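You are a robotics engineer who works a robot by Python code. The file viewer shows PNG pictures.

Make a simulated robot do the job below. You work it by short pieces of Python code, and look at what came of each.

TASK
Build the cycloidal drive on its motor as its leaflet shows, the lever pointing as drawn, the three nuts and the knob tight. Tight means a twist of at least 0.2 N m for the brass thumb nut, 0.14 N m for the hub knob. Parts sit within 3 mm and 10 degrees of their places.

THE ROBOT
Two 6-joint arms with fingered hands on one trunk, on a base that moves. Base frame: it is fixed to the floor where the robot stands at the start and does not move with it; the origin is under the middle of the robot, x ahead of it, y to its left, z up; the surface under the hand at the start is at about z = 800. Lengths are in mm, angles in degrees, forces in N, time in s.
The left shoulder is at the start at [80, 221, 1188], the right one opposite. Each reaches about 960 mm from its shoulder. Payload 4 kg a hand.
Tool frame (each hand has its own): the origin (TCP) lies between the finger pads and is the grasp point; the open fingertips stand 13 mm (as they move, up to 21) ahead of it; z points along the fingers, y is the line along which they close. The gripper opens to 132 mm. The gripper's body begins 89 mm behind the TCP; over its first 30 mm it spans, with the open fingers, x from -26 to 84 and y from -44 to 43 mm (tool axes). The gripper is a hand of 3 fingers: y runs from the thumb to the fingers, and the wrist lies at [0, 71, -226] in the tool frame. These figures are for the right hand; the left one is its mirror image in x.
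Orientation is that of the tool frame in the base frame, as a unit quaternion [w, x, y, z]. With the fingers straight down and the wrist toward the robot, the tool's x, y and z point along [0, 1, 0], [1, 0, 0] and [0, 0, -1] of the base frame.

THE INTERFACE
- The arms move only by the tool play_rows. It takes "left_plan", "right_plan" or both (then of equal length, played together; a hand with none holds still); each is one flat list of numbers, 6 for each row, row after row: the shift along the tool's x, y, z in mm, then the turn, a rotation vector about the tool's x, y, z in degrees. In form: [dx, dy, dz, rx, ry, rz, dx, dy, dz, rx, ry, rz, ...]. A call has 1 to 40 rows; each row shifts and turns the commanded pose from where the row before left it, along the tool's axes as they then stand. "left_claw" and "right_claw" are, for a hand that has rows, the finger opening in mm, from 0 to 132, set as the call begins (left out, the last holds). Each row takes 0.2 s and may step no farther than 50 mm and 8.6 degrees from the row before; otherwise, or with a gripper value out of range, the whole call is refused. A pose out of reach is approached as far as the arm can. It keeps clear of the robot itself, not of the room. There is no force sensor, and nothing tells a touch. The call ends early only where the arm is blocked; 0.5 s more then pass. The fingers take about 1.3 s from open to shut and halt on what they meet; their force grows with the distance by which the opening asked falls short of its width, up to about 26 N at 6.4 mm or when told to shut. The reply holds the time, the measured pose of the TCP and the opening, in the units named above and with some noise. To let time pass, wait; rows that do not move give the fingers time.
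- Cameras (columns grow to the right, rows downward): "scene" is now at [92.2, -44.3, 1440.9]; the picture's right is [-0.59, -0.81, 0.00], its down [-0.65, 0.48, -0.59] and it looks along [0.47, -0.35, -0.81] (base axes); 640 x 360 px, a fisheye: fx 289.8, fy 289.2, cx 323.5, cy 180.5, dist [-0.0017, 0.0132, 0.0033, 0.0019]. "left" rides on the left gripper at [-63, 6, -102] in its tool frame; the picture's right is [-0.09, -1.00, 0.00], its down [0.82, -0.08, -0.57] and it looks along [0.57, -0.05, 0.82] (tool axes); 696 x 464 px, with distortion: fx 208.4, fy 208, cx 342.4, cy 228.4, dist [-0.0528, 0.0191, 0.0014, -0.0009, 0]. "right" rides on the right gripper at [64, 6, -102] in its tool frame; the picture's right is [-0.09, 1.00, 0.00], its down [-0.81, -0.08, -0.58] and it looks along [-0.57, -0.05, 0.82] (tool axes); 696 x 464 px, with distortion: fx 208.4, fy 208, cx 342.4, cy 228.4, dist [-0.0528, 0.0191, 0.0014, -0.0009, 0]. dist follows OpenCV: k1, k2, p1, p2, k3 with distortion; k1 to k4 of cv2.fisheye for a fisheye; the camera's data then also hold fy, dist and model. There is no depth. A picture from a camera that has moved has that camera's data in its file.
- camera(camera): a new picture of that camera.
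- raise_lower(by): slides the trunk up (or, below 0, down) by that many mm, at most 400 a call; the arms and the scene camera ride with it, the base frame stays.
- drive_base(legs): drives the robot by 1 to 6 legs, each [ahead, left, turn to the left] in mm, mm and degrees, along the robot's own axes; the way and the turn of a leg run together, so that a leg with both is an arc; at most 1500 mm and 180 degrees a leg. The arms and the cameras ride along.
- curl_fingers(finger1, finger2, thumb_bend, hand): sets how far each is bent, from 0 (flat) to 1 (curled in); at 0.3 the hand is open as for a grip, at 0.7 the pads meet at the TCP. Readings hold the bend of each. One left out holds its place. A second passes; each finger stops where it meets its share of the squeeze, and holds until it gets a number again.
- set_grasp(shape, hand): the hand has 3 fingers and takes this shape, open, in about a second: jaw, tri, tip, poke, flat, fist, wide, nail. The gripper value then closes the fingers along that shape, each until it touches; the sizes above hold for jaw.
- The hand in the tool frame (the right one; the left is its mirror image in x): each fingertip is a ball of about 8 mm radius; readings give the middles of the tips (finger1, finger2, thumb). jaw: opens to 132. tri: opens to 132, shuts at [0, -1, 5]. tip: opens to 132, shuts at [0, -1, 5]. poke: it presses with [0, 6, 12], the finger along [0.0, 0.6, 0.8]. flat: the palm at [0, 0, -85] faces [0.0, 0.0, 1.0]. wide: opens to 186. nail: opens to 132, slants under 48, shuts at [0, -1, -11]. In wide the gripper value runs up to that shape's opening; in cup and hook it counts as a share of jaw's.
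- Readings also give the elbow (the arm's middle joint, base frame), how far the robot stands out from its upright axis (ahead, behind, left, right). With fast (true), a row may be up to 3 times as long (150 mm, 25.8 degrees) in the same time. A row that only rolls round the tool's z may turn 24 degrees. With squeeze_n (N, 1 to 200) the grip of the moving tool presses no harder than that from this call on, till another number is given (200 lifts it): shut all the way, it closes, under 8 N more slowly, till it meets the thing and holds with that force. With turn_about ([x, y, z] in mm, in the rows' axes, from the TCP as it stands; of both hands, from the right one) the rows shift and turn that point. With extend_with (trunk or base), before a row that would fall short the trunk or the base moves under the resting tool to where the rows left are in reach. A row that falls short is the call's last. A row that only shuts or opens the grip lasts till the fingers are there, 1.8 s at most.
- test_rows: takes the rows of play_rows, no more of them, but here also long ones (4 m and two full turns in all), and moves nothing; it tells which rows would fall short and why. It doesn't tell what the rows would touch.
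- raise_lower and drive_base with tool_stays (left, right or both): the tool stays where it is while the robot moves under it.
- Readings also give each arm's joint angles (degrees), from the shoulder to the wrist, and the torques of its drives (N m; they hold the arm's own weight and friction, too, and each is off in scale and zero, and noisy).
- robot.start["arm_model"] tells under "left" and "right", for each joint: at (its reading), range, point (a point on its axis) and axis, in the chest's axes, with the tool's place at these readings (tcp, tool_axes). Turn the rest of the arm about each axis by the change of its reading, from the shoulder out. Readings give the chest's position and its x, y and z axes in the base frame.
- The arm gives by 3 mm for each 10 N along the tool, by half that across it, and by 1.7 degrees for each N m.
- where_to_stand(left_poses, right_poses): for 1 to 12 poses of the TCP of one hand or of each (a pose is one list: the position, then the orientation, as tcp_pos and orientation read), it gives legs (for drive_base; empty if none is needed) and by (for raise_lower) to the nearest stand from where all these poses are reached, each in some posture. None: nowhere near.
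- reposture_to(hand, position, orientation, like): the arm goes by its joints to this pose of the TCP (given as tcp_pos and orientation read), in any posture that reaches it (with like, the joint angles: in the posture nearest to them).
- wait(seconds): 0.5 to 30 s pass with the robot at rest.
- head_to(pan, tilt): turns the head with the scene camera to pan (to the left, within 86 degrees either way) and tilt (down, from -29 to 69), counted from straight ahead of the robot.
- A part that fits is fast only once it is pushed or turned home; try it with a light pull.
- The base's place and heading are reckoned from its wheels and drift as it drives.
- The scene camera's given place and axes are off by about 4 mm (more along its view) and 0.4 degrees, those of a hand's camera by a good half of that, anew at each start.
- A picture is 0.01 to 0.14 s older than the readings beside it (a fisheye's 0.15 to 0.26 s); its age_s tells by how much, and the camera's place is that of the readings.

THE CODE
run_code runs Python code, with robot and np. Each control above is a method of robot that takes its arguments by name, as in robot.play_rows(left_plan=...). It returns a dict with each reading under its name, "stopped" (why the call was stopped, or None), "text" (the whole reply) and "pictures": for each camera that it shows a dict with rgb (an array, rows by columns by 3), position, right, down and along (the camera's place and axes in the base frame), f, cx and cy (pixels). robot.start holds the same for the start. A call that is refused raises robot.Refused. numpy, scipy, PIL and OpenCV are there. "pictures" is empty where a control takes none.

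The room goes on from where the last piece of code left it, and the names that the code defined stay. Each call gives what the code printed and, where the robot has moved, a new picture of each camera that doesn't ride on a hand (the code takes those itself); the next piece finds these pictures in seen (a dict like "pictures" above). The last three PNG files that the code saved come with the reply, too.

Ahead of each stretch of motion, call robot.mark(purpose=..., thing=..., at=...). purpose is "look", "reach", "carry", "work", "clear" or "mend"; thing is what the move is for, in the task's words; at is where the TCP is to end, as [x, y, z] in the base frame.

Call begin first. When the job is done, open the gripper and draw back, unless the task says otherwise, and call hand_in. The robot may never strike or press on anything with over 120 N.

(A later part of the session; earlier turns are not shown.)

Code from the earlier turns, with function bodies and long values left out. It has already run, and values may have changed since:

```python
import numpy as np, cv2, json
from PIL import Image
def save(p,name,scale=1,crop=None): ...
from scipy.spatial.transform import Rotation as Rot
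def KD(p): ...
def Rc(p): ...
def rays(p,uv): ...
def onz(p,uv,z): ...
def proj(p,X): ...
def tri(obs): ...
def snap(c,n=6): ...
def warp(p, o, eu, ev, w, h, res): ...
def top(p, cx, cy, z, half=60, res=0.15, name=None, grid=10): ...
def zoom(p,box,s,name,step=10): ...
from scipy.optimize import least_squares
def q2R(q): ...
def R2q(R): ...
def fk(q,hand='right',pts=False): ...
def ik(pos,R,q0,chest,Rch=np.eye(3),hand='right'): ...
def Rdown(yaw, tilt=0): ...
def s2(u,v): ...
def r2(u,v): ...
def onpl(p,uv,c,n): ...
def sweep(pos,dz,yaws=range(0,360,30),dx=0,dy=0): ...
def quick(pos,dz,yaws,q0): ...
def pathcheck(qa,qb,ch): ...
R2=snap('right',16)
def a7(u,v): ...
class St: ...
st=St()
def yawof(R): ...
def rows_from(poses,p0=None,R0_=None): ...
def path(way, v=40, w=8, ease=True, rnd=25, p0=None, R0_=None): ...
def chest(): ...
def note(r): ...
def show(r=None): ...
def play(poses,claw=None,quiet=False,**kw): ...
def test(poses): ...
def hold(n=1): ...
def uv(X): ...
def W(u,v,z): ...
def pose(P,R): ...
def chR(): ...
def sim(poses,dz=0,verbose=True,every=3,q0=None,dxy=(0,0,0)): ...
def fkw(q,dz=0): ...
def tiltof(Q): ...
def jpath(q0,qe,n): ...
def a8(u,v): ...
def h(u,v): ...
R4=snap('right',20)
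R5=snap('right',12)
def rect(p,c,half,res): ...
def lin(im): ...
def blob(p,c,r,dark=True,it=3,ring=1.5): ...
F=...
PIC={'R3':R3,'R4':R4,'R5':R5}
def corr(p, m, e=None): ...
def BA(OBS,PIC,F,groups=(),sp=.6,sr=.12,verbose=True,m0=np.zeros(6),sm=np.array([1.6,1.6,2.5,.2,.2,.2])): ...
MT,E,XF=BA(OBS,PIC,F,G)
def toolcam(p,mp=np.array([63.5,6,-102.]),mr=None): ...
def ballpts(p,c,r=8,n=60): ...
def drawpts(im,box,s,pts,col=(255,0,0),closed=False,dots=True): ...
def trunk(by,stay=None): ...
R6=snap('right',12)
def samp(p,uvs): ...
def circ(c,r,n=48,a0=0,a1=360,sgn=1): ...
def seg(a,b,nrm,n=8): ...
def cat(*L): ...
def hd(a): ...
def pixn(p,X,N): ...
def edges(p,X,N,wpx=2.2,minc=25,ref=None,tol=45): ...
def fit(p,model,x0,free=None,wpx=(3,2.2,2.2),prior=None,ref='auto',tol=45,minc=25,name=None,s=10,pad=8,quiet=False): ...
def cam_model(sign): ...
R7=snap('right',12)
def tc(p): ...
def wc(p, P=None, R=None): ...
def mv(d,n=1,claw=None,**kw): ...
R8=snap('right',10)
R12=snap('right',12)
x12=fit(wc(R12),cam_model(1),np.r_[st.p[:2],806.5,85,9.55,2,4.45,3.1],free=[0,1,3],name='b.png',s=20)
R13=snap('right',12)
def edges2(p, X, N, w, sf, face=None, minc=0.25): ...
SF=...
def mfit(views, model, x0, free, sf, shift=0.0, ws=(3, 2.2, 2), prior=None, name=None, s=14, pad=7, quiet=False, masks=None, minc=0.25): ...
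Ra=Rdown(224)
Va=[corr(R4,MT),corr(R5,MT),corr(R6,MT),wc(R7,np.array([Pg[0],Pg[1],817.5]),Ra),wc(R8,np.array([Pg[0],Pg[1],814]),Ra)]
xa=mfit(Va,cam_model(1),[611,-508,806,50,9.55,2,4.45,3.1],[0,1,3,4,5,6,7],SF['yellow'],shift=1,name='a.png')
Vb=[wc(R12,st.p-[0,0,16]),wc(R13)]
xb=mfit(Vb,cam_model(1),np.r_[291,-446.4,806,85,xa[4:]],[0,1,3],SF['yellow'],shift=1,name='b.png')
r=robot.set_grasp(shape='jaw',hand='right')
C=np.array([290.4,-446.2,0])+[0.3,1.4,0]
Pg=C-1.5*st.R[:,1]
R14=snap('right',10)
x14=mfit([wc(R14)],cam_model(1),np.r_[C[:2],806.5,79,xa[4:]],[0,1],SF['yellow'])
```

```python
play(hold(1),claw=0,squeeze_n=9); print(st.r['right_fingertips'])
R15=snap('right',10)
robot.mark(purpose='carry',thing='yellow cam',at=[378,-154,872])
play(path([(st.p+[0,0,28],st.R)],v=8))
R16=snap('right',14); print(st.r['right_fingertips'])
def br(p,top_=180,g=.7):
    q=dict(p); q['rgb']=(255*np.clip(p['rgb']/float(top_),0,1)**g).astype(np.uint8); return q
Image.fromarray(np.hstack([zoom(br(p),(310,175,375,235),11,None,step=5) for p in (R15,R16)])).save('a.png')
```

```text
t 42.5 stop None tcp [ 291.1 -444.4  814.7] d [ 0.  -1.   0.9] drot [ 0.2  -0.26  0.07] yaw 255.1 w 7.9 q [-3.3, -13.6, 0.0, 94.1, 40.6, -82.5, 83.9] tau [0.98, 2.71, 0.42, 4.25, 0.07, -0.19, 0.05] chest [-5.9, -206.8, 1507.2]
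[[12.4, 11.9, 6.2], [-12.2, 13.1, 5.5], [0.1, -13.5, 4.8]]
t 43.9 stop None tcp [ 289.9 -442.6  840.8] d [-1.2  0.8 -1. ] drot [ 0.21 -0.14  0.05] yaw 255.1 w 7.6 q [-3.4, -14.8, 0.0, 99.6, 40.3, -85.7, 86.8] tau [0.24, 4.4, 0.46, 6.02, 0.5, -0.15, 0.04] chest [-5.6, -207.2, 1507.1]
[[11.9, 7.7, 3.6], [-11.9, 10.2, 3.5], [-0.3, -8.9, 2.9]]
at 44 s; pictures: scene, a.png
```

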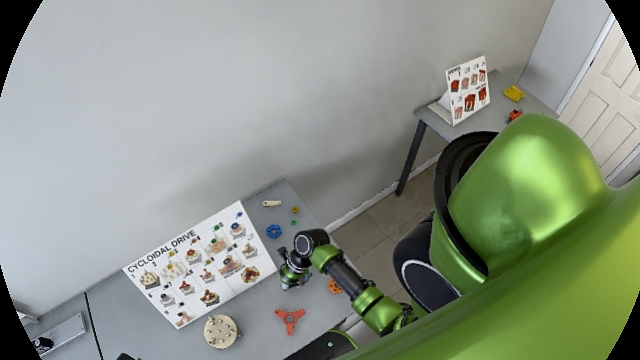

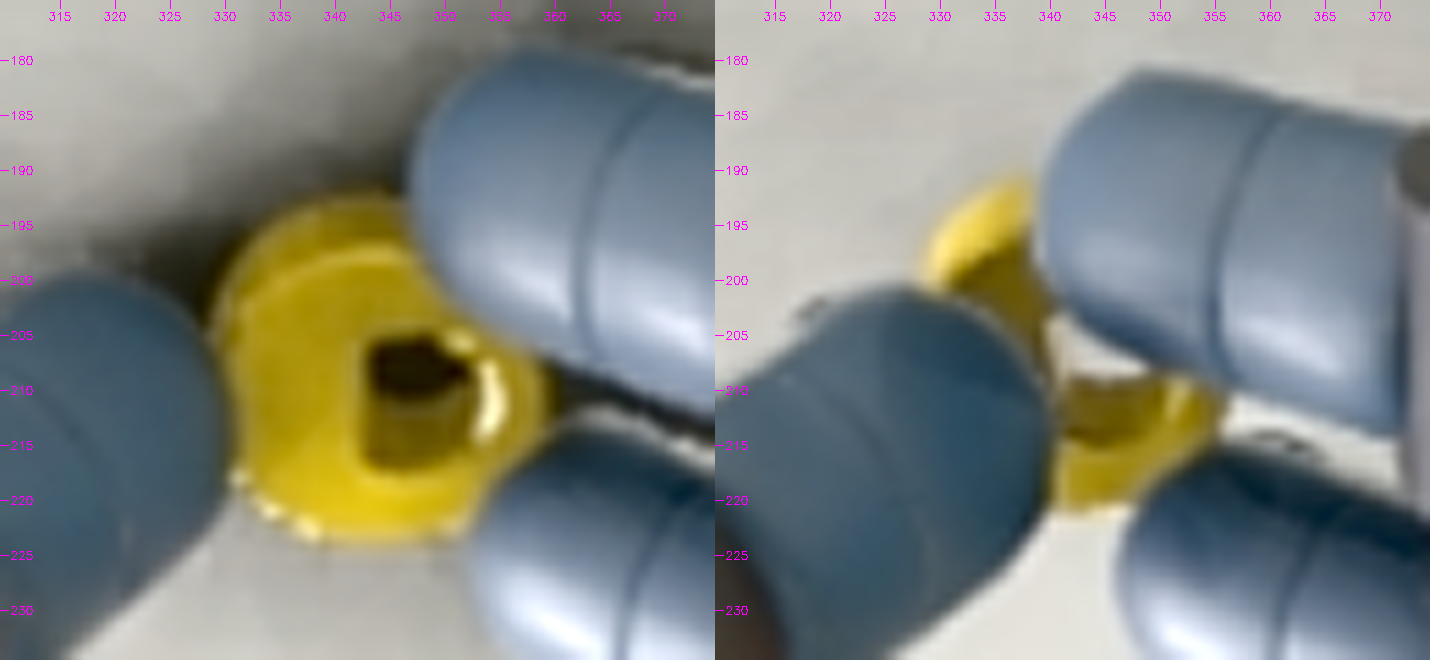

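```python
def yawpath(pts,v=36,w=8,rnd=40):
    # pts: (pos,yaw) with unwrapped yaw; splits long turns
    way=[]; p=st.p; y=pts[0][2] if len(pts[0])>2 else None
    for a in pts: way.append((a[0],Rdown(a[1])))
    return path(way,v=v,w=w,rnd=rnd)
S7=snap('scene',10)
sh=onz(S7,(220,330),858); print(sh)
MC=np.array([378.,-153.6,858])
trunk(40)
ps=path([(W(405,-240,912),Rdown(305)),(W(405,-130,915),Rdown(365)),(MC+[0,0,52],Rdown(431))],v=30,w=8.3,rnd=30)
w,_=sim(ps); t=test(ps); print(t[:300])
```

```text
[ 374.37 -155.37  858.  ]
t 45.1 stop None tcp [ 289.4 -444.1  881. ] d [-1.7 -0.7 -0.8] drot [ 0.21 -0.14  0.07] yaw 255.1 w 6.9 q [-3.4, -14.7, 0.0, 99.4, 40.3, -85.6, 86.8] tau [0.75, 3.13, 0.49, 6.23, 0.52, -0.2, 0.04] chest [-4.8, -206.6, 1548.8]
0 [ 413. -324.  884.] 259 [ -5. -14.  99.  40. -88.  85.] err 0.0 jump 2
3 [ 409. -280.  899.] 283 [-14.  -9.  98.  39. -99.  76.] err 0.0 jump 4
6 [ 405. -236.  910.] 307 [ -23.   -4.   94.   36. -110.   65.] err 0.0 jump 4
8 [ 405. -207.  913.] 323 [ -29.    0.   90.   32. -115.   56.] err 1.9 jump 5
9 [ 405. -192.  913.] 331 [ -33.    1.   88.   30. -115.   51.] err 10.5 jump 5
10 [ 405. -178.  914.] 339 [ -36.    3.   86.   27. -115.   46.] err 18.6 jump 5
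11 [ 405. -163.  914.] 347 [ -39.    4.   84.   24. -115.   41.] err 25.8 jump 6
12 [ 405. -149.  914.] 355 [ -41.    6.   82.   20. -115.   34.] err 32.1 jump 6
13 [ 405. -135.  915.] 3 [ -44.    8.   79.   17. -115.   28.] err 37.1 jump 7
14 [ 405. -121.  914.] 11 [ -46.   10.   75.   13. -115.   21.] err 40.6 jump 7
15 [ 405. -109.  914.] 19 [ -48.   13.   72.    8. -115.   13.] err 42.1 jump 7
16 [406. -96. 913.] 27 [ -50.   16.   67.    4. -115.    6.] err 41.4 jump 8
17 [406. -84. 913.] 35 [ -51.   19.   61.   -1. -115.   -2.] err 38.3 jump 8
18 [406. -72. 912.] 43 [ -53.   23.   56.   -6. -115.   -9.] err 32.7 jump 7
19 [406. -60. 912.] 51 [ -55.   25.   53.  -10. -115.  -16.] err 25.1 jump 7
20 [407. -48. 911.] 59 [ -57.   26.   53.  -14. -115.  -23.] err 15.9 jump 7
21 [407. -35. 910.] 67 [ -59.   27.   53.  -18. -115.  -29.] err 5.3 jump 6
22 [407. -29. 910.] 71 [ -60.   27.   53.  -20. -115.  -32.] err 0.0 jump 3
right hand would fall short: row 10, 11, 12, 13, 14, 15, 16, 17, 18, 19, 20, 21, 22, 23 (row 10: joint 5 at its end (1 is at the shoulder); short by 13.0 mm and 8.0 degrees; another posture of the arm reaches the last pose; with extend_with the robot looks for a place from which the rows are in reac
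at 45 s; pictures: scene
```

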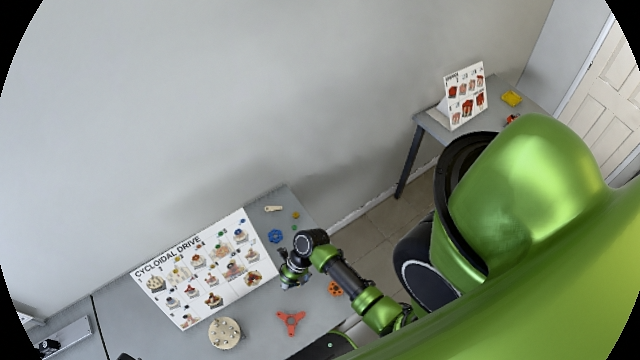

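```python
def shoulder(): return chest()+chR()@np.array([78,-220,0.])
def lean(P,R,a):
    d=np.array(P)-shoulder(); d[2]=0; d/=np.linalg.norm(d)
    return Rot.from_rotvec(np.cross(d,[0,0,1.])*np.radians(a)).as_matrix()@R
def Y(P,yaw,a=0): return (np.array(P,float),lean(P,Rdown(yaw),a))
ps=path([Y(W(405,-240,908),300,5),Y(W(407,-150,912),350,14),Y(W(407,-70,912),395,13),Y(MC+[0,0,47],431,3)],v=30,w=8.2,rnd=30)
w,_=sim(ps); t=test(ps); print(t[:300])
if w<1 and 'every row' in t:
    play(ps)
    R17=snap('right',14); save(R17,'a.png',2); print(st.r['right_fingertips'])
    zoom(R17,(250,110,450,290),7,'b.png')
```

```text
0 [ 413. -323.  884.] 259 [ -5. -14.  99.  40. -87.  85.] err 0.0 jump 2
3 [ 408. -274.  898.] 283 [-15. -11.  99.  39. -96.  74.] err 0.0 jump 4
6 [ 405. -227.  908.] 307 [ -24.   -7.   97.   36. -104.   62.] err 0.0 jump 5
9 [ 406. -184.  910.] 331 [ -33.   -3.   94.   29. -109.   46.] err 0.0 jump 5
12 [ 407. -141.  912.] 354 [ -40.    2.   90.   20. -113.   29.] err 0.0 jump 6
14 [ 407. -112.  912.] 11 [ -46.    6.   85.   12. -115.   17.] err 2.0 jump 6
15 [407. -97. 912.] 19 [ -48.    8.   82.    8. -115.   11.] err 4.2 jump 6
16 [407. -84. 912.] 28 [ -50.   10.   80.    4. -115.    5.] err 4.9 jump 6
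17 [407. -72. 911.] 36 [ -52.   12.   77.   -1. -115.   -2.] err 4.4 jump 7
18 [407. -61. 910.] 44 [ -54.   15.   73.   -5. -115.   -8.] err 6.0 jump 7
19 [407. -51. 909.] 52 [ -56.   18.   68.   -9. -115.  -15.] err 5.3 jump 7
20 [407. -43. 907.] 59 [ -57.   20.   64.  -14. -115.  -22.] err 2.0 jump 7
21 [407. -34. 906.] 67 [ -59.   23.   59.  -18. -114.  -28.] err 0.0 jump 6
22 [407. -29. 905.] 71 [ -60.   24.   57.  -20. -113.  -31.] err 0.0 jump 3
right hand would fall short: row 16, 19 (row 16: joint 5 at its end (1 is at the shoulder); short by 9.0 mm and 6.0 degrees; another posture of the arm reaches the last pose; with extend_with the robot looks for a place from which the rows are in reach)
right fingertips at the last pose, as now bent
at 45 s; pictures: scene
```

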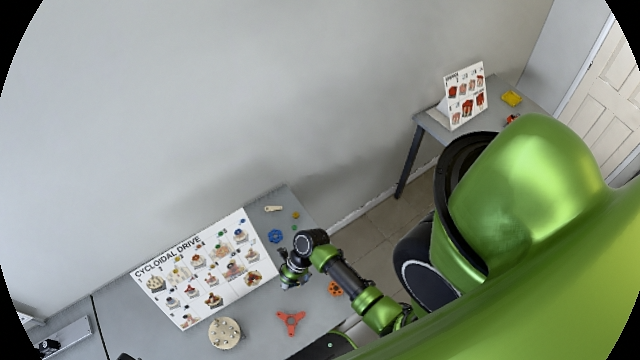

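```python
ps=path([Y(W(407,-210,906),295,4),Y(W(410,-110,912),345,17),Y(W(410,-50,912),398,17),Y(MC+[0,0,45],431,2)],v=30,w=8.2,rnd=30)
w,_=sim(ps); t=test(ps); print(t[:300])
if w<1 and 'every row' in t:
    play(ps)
    R17=snap('right',14); save(R17,'a.png',2); print(st.r['right_fingertips'])
    zoom(R17,(250,110,450,290),7,'b.png')
```

```text
0 [ 413. -320.  884.] 259 [ -6. -14.  99.  40. -87.  86.] err 0.0 jump 2
3 [ 409. -248.  898.] 282 [-19. -10.  98.  40. -94.  78.] err 0.0 jump 4
6 [ 408. -189.  907.] 305 [ -29.   -5.   95.   37. -100.   67.] err 0.0 jump 5
9 [ 409. -143.  910.] 328 [ -37.   -1.   91.   32. -104.   51.] err 0.0 jump 6
12 [ 410. -104.  912.] 350 [ -43.    4.   87.   24. -108.   33.] err 0.0 jump 5
15 [410. -76. 912.] 14 [ -49.    9.   82.   11. -112.   16.] err 0.0 jump 6
18 [410. -52. 911.] 39 [ -54.   12.   77.   -2. -112.   -3.] err 0.0 jump 6
21 [408. -36. 906.] 60 [ -58.   21.   63.  -14. -114.  -22.] err 0.0 jump 6
23 [407. -29. 903.] 71 [ -60.   25.   55.  -20. -113.  -31.] err 0.0 jump 3
every row is in reach
right fingertips at the last pose, as now bent (base frame): [[368.0, -142.0, 898.0], [392.0, -148.0, 898.0], [374.0, -162.0, 900.0]]
t 50.7 stop None tcp [ 377.1 -153.5  901.5] d [-0.9  0.1 -1.5] drot [-0.22 -0.09  0.24] yaw 71.3 w 6.9 q [-59.8, 25.3, 0.0, 54.9, -20.2, -113.1, -31.4] tau [0.99, 16.84, 0.54, 5.23, -0.17, -0.41, 0.03] chest [-4.1, -206.6, 1547.4]
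[[11.9, 7.7, 3.6], [-11.9, 10.2, 3.5], [0.6, -8.3, 2.1]]
at 51 s; pictures: scene, a.png, b.png
```

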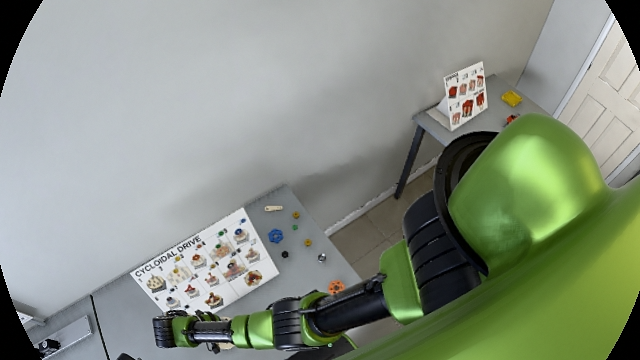

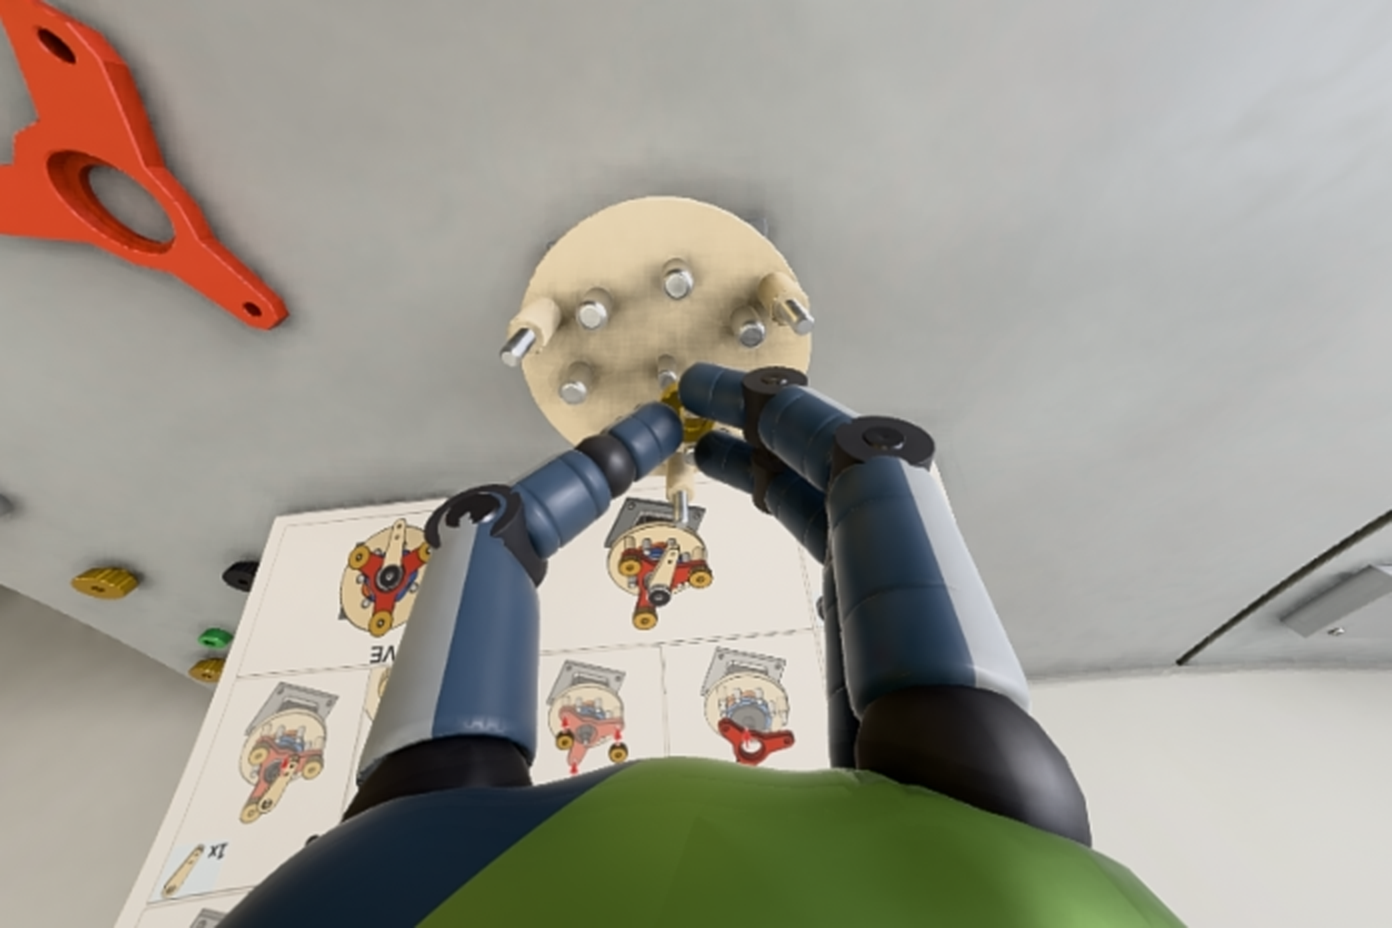

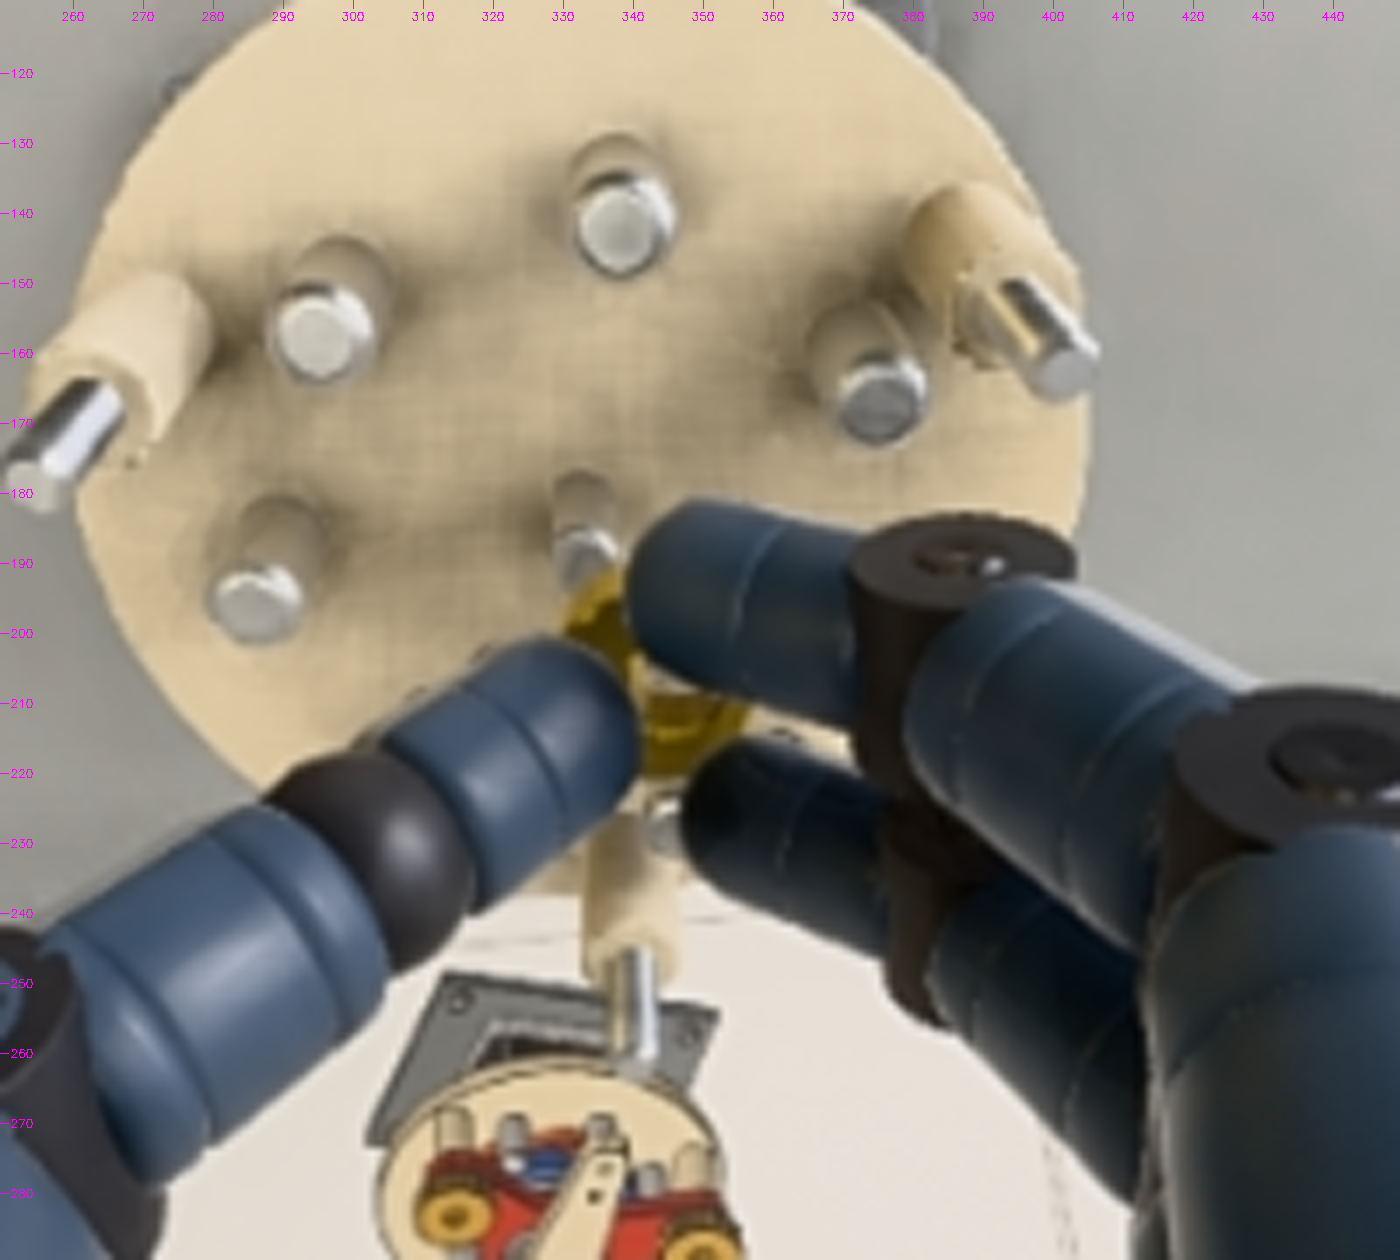

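```python
def grey_blob(p,c,r=4.6,it=4):
    c=np.array(c,float)
    for k in range(it):
        im,X=rect(p,c,r*1.9,0.1); d=np.linalg.norm(X[...,:2]-c[:2],axis=-1)
        s=im[...,2]/(im[...,0]+im[...,1]+8)*2
        a=np.median(s[d<r*.55]); b=np.percentile(s[(d>r*1.25)&(d<r*1.6)],50)
        w=np.clip((s-b)/(a-b+1e-6)*2-.5,0,1)*(d<r*1.4)
        c[:2]=(X[...,:2]*w[...,None]).sum((0,1))/w.sum()
    return proj(p,c),c,np.sqrt(w.sum()*.01/np.pi)
PIC['R17']=dict(R17); PIC['R2']=R2; PIC['R6']=R6
W17=wc(R17)
def pinpos(M,k): return np.array([M[0],M[1],M[2]])+M[4]*hd(M[3]+k*360/7)
g17={0:(286.3,195.8),6:(295.7,157),5:(338.3,142),4:(375.5,166.5)}
g2={0:a7(358,260),1:a7(335,522),2:a7(483,626),3:a7(712,520),4:a7(905,245)}
o17={};o2={}
for k,u in g17.items(): b=grey_blob(W17,onz(W17,u,857)); o17[k]=b[0]; print(k,b)
C2=corr(R2,MT)
for k,u in g2.items(): b=grey_blob(C2,onz(C2,u,857)); o2[k]=b[0]; print(k,b)
# table features in R2
t2={}
for n,u in dict(nut1=h(233,172),gh=h(314,279),nut2=h(298,315),knob=h(388,212)).items():
    c=onz(C2,u,XF[n][2]); b=blob(C2,c,F[n][1],it=5); t2[n]=b[0]; print(n,b[1],b[2],XF[n])
def f(x):
    M=x[:5]; ca=corr(R2,MT,x[5:11]); cb=corr(W17,np.zeros(6),x[11:17]); r=[]
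    for k,u in o2.items(): r+=list((proj(ca,pinpos(M,k))-u)/.25)
    for k,u in o17.items(): r+=list((proj(cb,pinpos(M,k))-u)/.2)
    for n,u in t2.items(): r+=list((proj(ca,XF[n]+[0,0,x[17]])-u)/.3)
    return np.r_[r,x[5:11]/[6,6,.7,.12,.12,.6],x[11:17]/[.6,.6,.6,.15,.15,.15],x[17]/1]
s=least_squares(f,np.r_[378,-154,857,252,33.5,np.zeros(13)]); print(s.x.round(2)); print(np.sqrt(np.diag(np.linalg.inv(s.jac.T@s.jac))).round(2)); print(s.fun.round(1))
```

```text
0 (array([286.56, 195.9 ]), array([ 368.02, -195.09,  857.  ]), np.float32(5.037016))
6 (array([296.25, 157.45]), array([ 345.38, -172.42,  857.  ]), np.float32(5.1099725))
5 (array([339.29, 141.48]), array([ 348.33, -140.47,  857.  ]), np.float32(4.764717))
4 (array([376.15, 166.93]), array([ 375.73, -123.53,  857.  ]), np.float32(4.778154))
0 (array([446.05,  37.71]), array([ 365.25, -184.01,  857.  ]), np.float32(4.612866))
1 (array([442.32,  74.98]), array([ 395.54, -180.48,  857.  ]), np.float32(4.7540126))
2 (array([463.92,  88.78]), array([ 411.22, -154.58,  857.  ]), np.float32(4.5072093))
3 (array([496.87,  74.47]), array([ 400.92, -125.79,  857.  ]), np.float32(4.5126386))
4 (array([523.85,  35.17]), array([ 372.4 , -116.15,  857.  ]), np.float32(4.454946))
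nut1 [ 370.35 -603.92  810.81] 3.1168602352895602 [ 370.73 -605.2   810.81]
gh [ 451.94 -627.28  805.83] 3.7918409195167757 [ 452.97 -628.6   805.83]
nut2 [ 481.07 -670.97  810.81] 3.1579500841745682 [ 482.16 -672.34  810.81]
knob [ 408.96 -514.99  810.83] 2.590361442106933 [ 409.39 -515.6   810.83]
[ 372.7  -156.68  872.93  251.16   32.9     0.32    0.77    0.51   -0.04   -0.01   -0.04   -0.17   -0.13   -0.16    0.01    0.06    0.05   -0.59]
[0.72 0.59 1.4  0.13 0.25 0.71 1.05 0.53 0.1  0.11 0.08 0.53 0.57 0.56 0.14 0.14 0.12 0.83]
[-0.   0.   0.6 -0.7  0.1  0.5 -0.9  0.8  0.3 -0.4  0.6 -0.2 -1.  -0.9 -0.2  2.1  0.7 -1.2 -0.5 -0.   0.3  0.5  0.5  0.3 -0.3 -0.5  0.1  0.1  0.7 -0.3 -0.1 -0.1 -0.3 -0.2 -0.3  0.   0.4  0.3 -0.6]
at 51 s; pictures: none, as the robot has not moved
```

```python
MM=s.x[:5].copy(); C2b=corr(R2,MT,s.x[5:11]); C17=corr(W17,np.zeros(6),s.x[11:17])
def b7(u,v): return (250+u/7-.5,110+v/7-.5)
for n,a,b in [('shaft',(588,328),(586,560)),('studNL',(1177,200),(1063,372)),('studF',(412,780),(633,1065)),('pinR_top',(358,262),(252,610))]:
    X,e=tri([(C2b,a7(*a)),(C17,b7(*b))]); d=X[:2]-MM[:2]; print(n,X.round(1),e,'r',np.linalg.norm(d).round(1),'a',np.degrees(np.arctan2(d[1],d[0])).round(1))
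# plate
def plate(x): return circ(x[:3],x[3],120)
sfb=lambda c:(c[...,0]-c[...,2])*2+20
xp=mfit([C2b,C17],plate,[MM[0],MM[1],858,56],[2,3],sfb,ws=(5,3,2.5),name='c.png',s=4,minc=.5)
def motor_pts(M,zp,rp=4.5,zpost=884,zstud=897,Rp=48):
    L=[]
    for k in range(7):
        c=pinpos(M,k); L+=[circ([c[0],c[1],M[2]-.3],rp,24)[0],circ([c[0],c[1],zp],rp,24)[0]]
    L+=[circ([M[0],M[1],M[2]],3,20)[0],circ([M[0],M[1],zp],4,20)[0]]
    for k in range(3):
        c=np.array([M[0],M[1],0])+Rp*hd(M[3]+90+120*k); L+=[circ(c+[0,0,zp],6,24)[0],circ(c+[0,0,zpost],6,24)[0],circ(c+[0,0,zstud],3,20)[0]]
    return np.vstack(L)
for p,box,nm in ((C17,(245,110,420,270),'a.png'),(C2b,(395,0,580,120),'b.png')):
    im=zoom(p,box,8,None); drawpts(im,np.array(box),8,proj(p,motor_pts(MM,xp[2]))); Image.fromarray(im).save(nm)
```

```text
shaft [ 372.5 -157.   870.1] [array([0. , 0.3]), array([-0.2, -0.3])] r 0.4 a -118.6
studNL [ 363.  -111.8  895.9] [array([ 0. , -0.1]), array([0.1, 0.1])] r 45.9 a 102.1
studF [ 416.6 -172.7  894.4] [array([0.1, 0.2]), array([-0.2, -0.2])] r 46.7 a -20.0
pinR_top [ 361.6 -188.5  873.9] [array([-0. ,  0.5]), array([-0.3, -0.4])] r 33.7 a -109.3
fit [ 372.7  -156.68  855.17   54.99] sd [0.13 0.04] n [60, 67] med 0.49
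at 51 s; pictures: c.png, a.png, b.png
```

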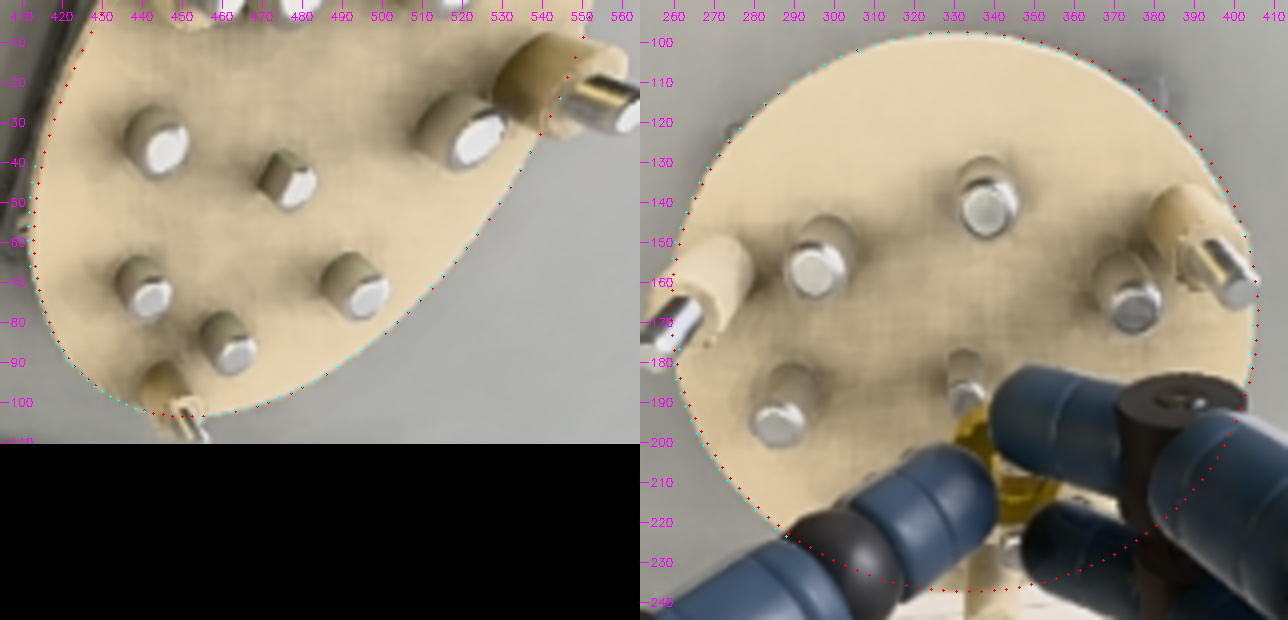

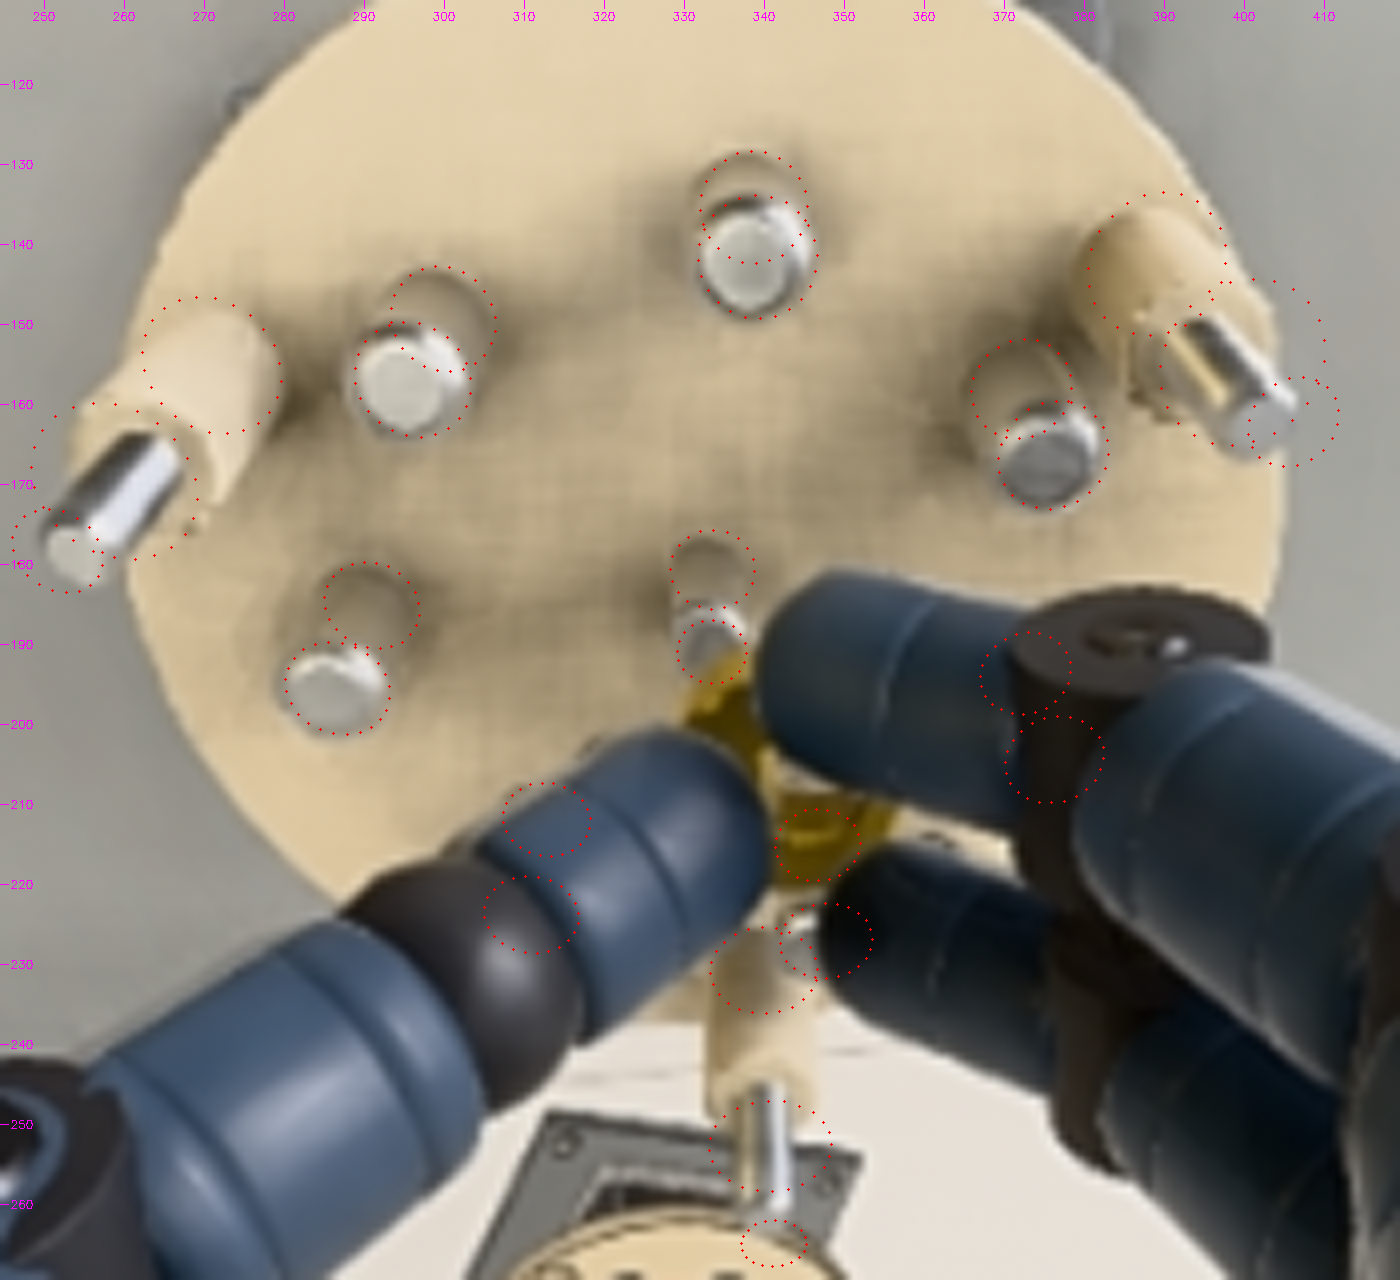

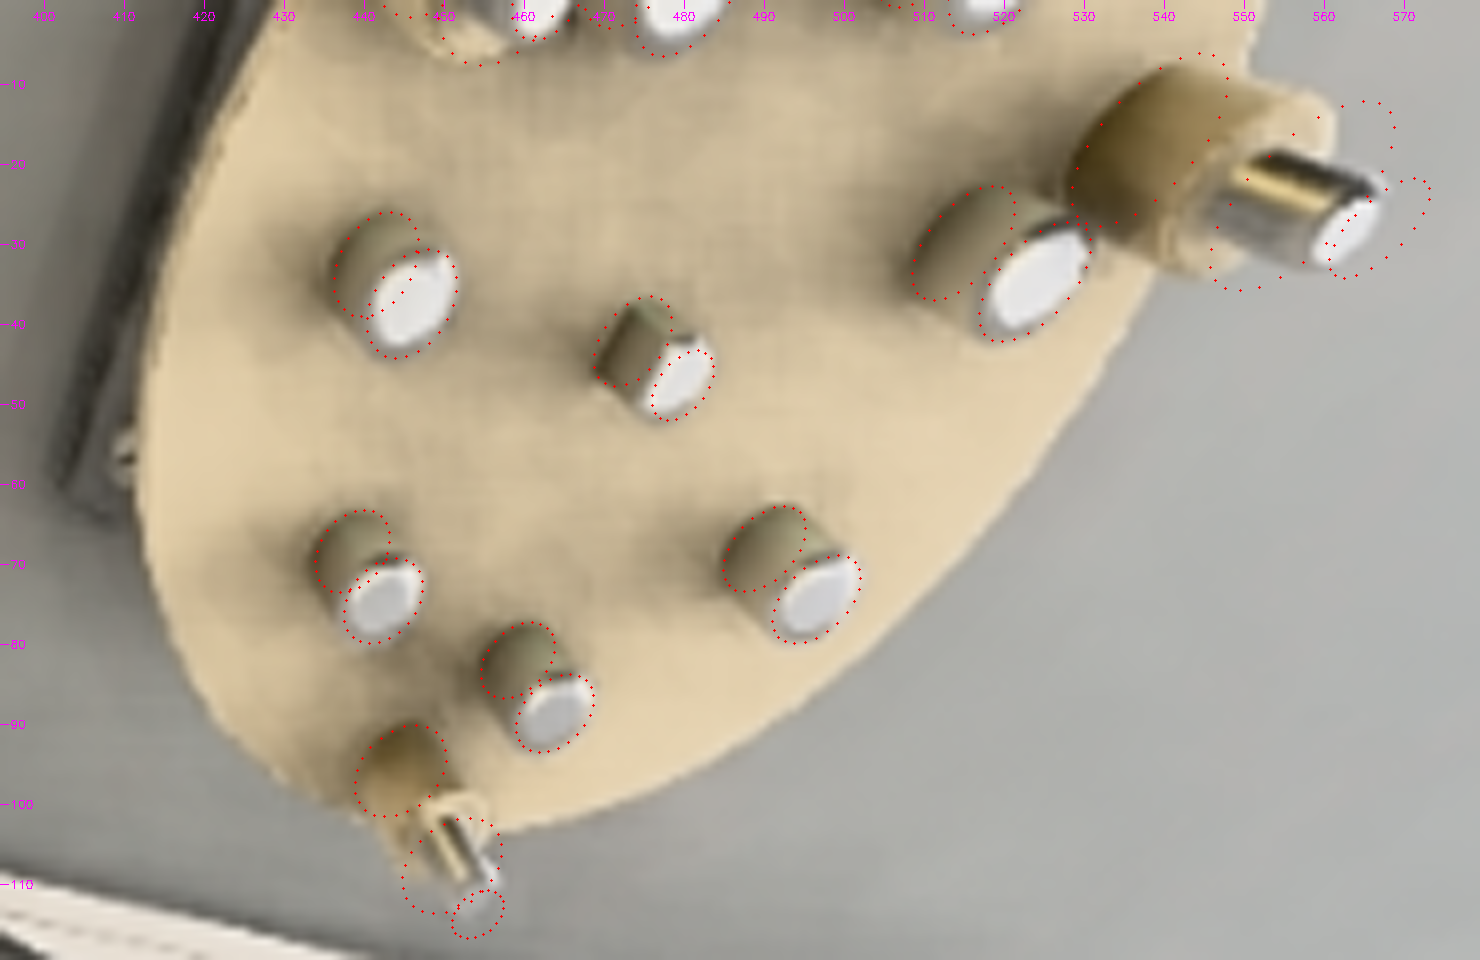

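```python
def held_cam(x):
    c=np.array([x[0],x[1],x[2]])
    return cat(circ(c+[0,0,6.0],9.75,12,-58,-12),circ(c,9.6,8,150,176),circ(c,9.6,4,100,118))
TH=6.3
for nm,p in (('a.png',R16),('b.png',R12)):
    x=mfit([tc(p)],held_cam,[0.3,0,11],[0,1],SF['yellow'],name=nm,s=24,ws=(2.5,2,2))
x=mfit([tc(R12)],cam_model(1),np.r_[0,0,11,266,xa[4:]],[0,1],SF['yellow'])
x=mfit([tc(R17)],held_cam,[0.3,0,11],[0,1],SF['yellow'],name='c.png',s=24,ws=(2.5,2,2),minc=.2)
```

```text
fit [ 0.41 -0.25 11.  ] sd [0.16 0.24] n [20] med 0.24
fit [-0.71 -0.35 11.  ] sd [0.08 0.1 ] n [24] med 0.12
fit [ -0.47  -0.39  11.   266.     9.59   1.8    4.28   2.52] sd [0.03 0.03] n [94] med 0.13
fit [ 0.28  0.2  11.  ] sd [0.25 0.38] n [17] med 0.43
at 51 s; pictures: a.png, b.png, c.png
```

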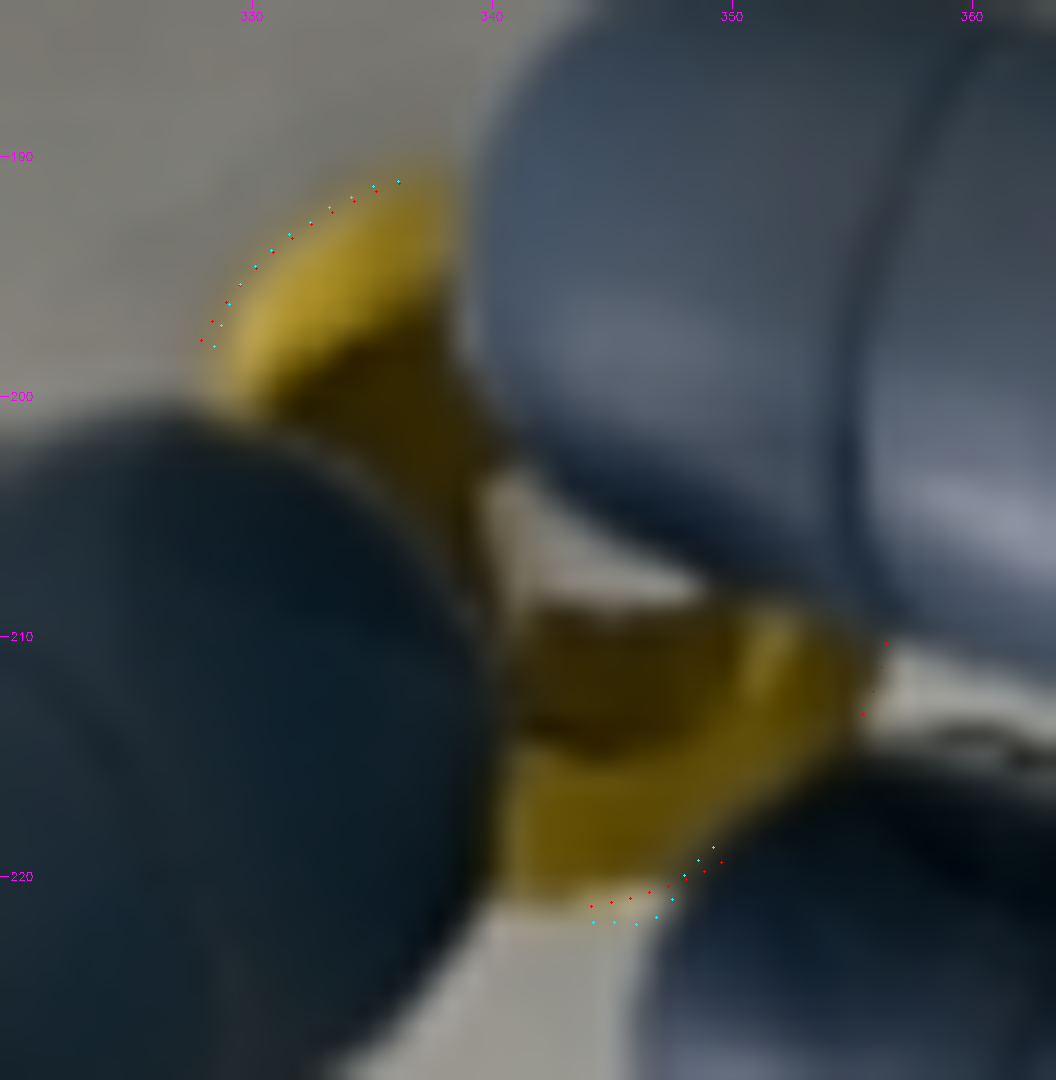

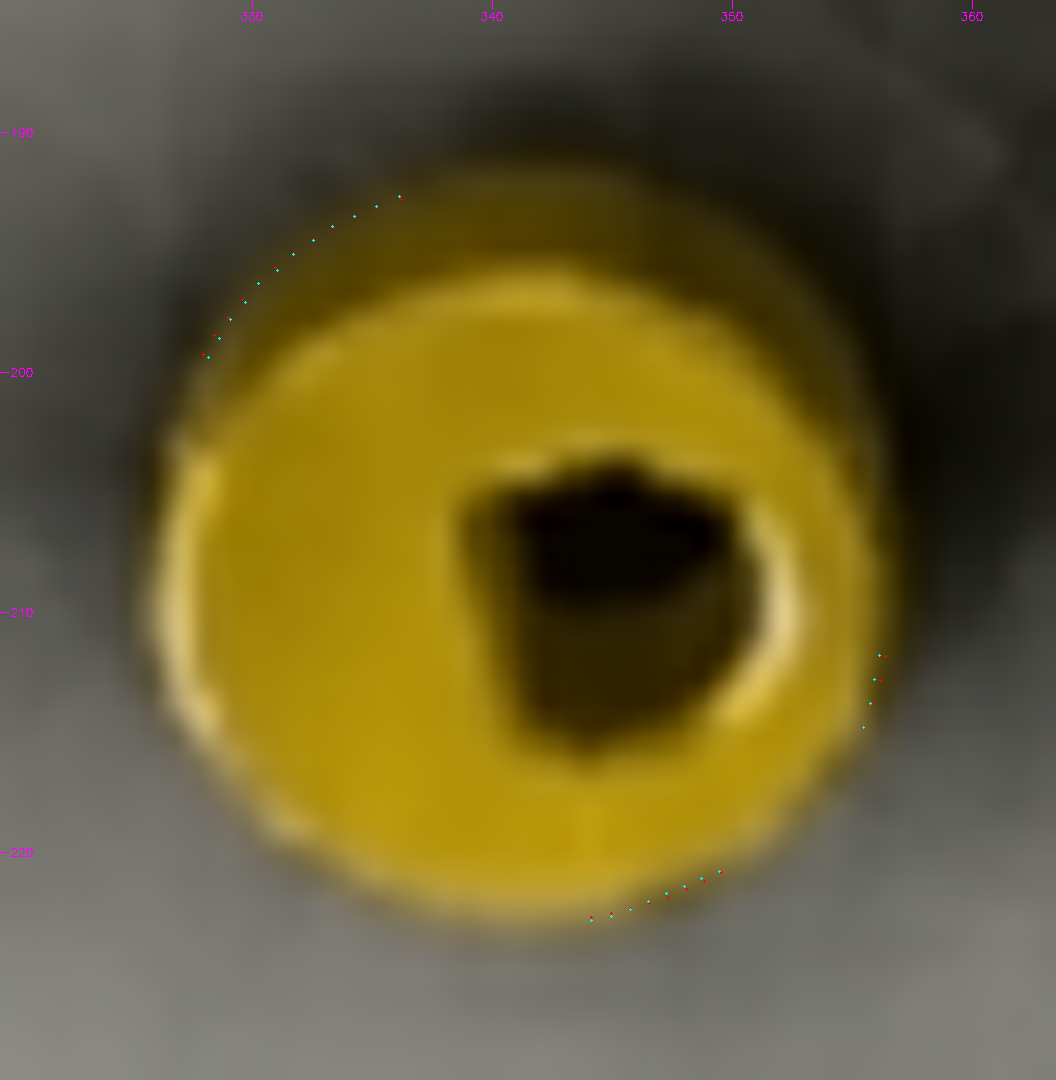

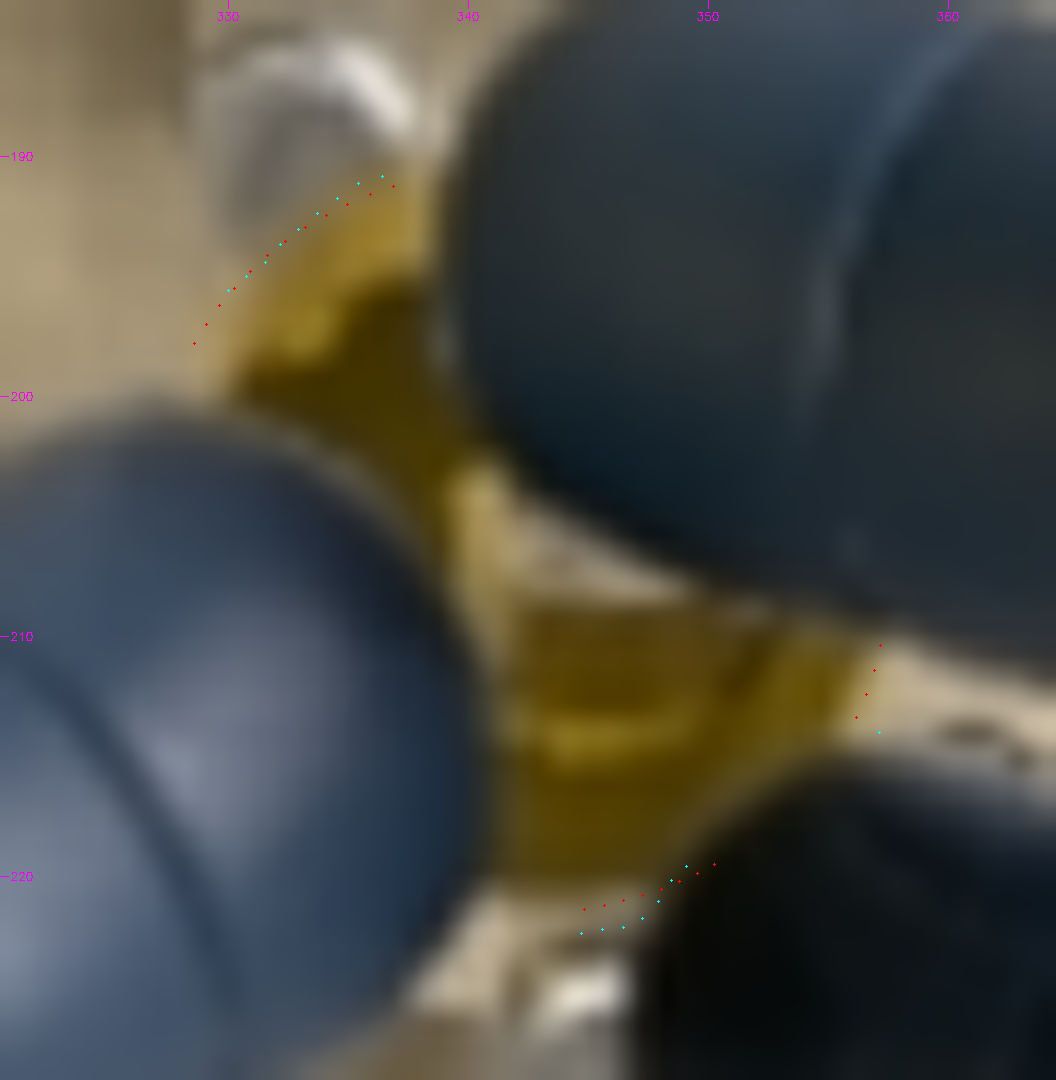

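```python
MM[4]=33.0; MM[2]=872.6
def locate(p,ks,M=None,free_z=True,name=None,sz=.7,quiet=False):
    # pin ring pose as seen from camera p (R fixed)
    M=(MM if M is None else M).copy(); ob={}
    for k in ks:
        b=grey_blob(p,pinpos(M,k)); ob[k]=b[0]
    def f(x):
        return np.r_[np.concatenate([(proj(p,pinpos(np.r_[x,M[4]],k))-u)/.2 for k,u in ob.items()]),(x[2]-M[2])/sz,(x[3]-M[3])/.6]
    s=least_squares(f,M[:4]); X=np.r_[s.x,M[4]]
    if not quiet: print('ring',X.round(2),'res',(s.fun[:-2]*.2).round(2))
    if name:
        P=proj(p,motor_pts(X,X[2]-16,zpost=X[2]+6.5,zstud=X[2]+22.5,Rp=46.5)); box=np.r_[np.maximum(np.floor(P.min(0))-5,0),np.minimum(np.ceil(P.max(0))+5,[696,464])].astype(int)
        sc=int(1400/max(box[2]-box[0],box[3]-box[1])); im=zoom(p,tuple(box),sc,None); drawpts(im,box,sc,P); Image.fromarray(im).save(name)
    return X
locate(W17,[0,6,5,4],sz=5)
Rp_=Rdown(70.5); hole=np.array([0.7,2.1,0])
T=np.array([372.8,-156.6,893.0])-Rp_@hole
play(path([(T,Rp_)],v=5))
R18=snap('right',14); X=locate(wc(R18),[0,6,5,4],name='a.png',sz=5); print('shaft in tool',st.R.T@(X[:3]-st.p))
zoom(br(R18),(310,175,375,235),16,'b.png',step=5)
```

```text
ring [ 373.15 -156.71  872.82  251.06   33.  ] res [ 0.08 -0.09 -0.23 -0.18 -0.    0.46  0.17 -0.22]
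t 52.4 stop None tcp [ 370.9 -158.7  891.5] d [-1.9  0.1 -1.5] drot [0.02 0.11 0.16] yaw 70.7 w 6.9 q [-59.7, 26.3, 0.0, 51.2, -19.7, -112.6, -30.9] tau [0.9, 16.17, 0.44, 5.26, -0.27, -0.61, -0.04] chest [-3.7, -206.2, 1547.4]
ring [ 373.25 -157.07  873.13  250.6    33.  ] res [-0.19 -0.09 -0.06 -0.15  0.01  0.73  0.22 -0.55]
shaft in tool [ 0.12  1.81 19.87]
at 52 s; pictures: scene, a.png, b.png
```

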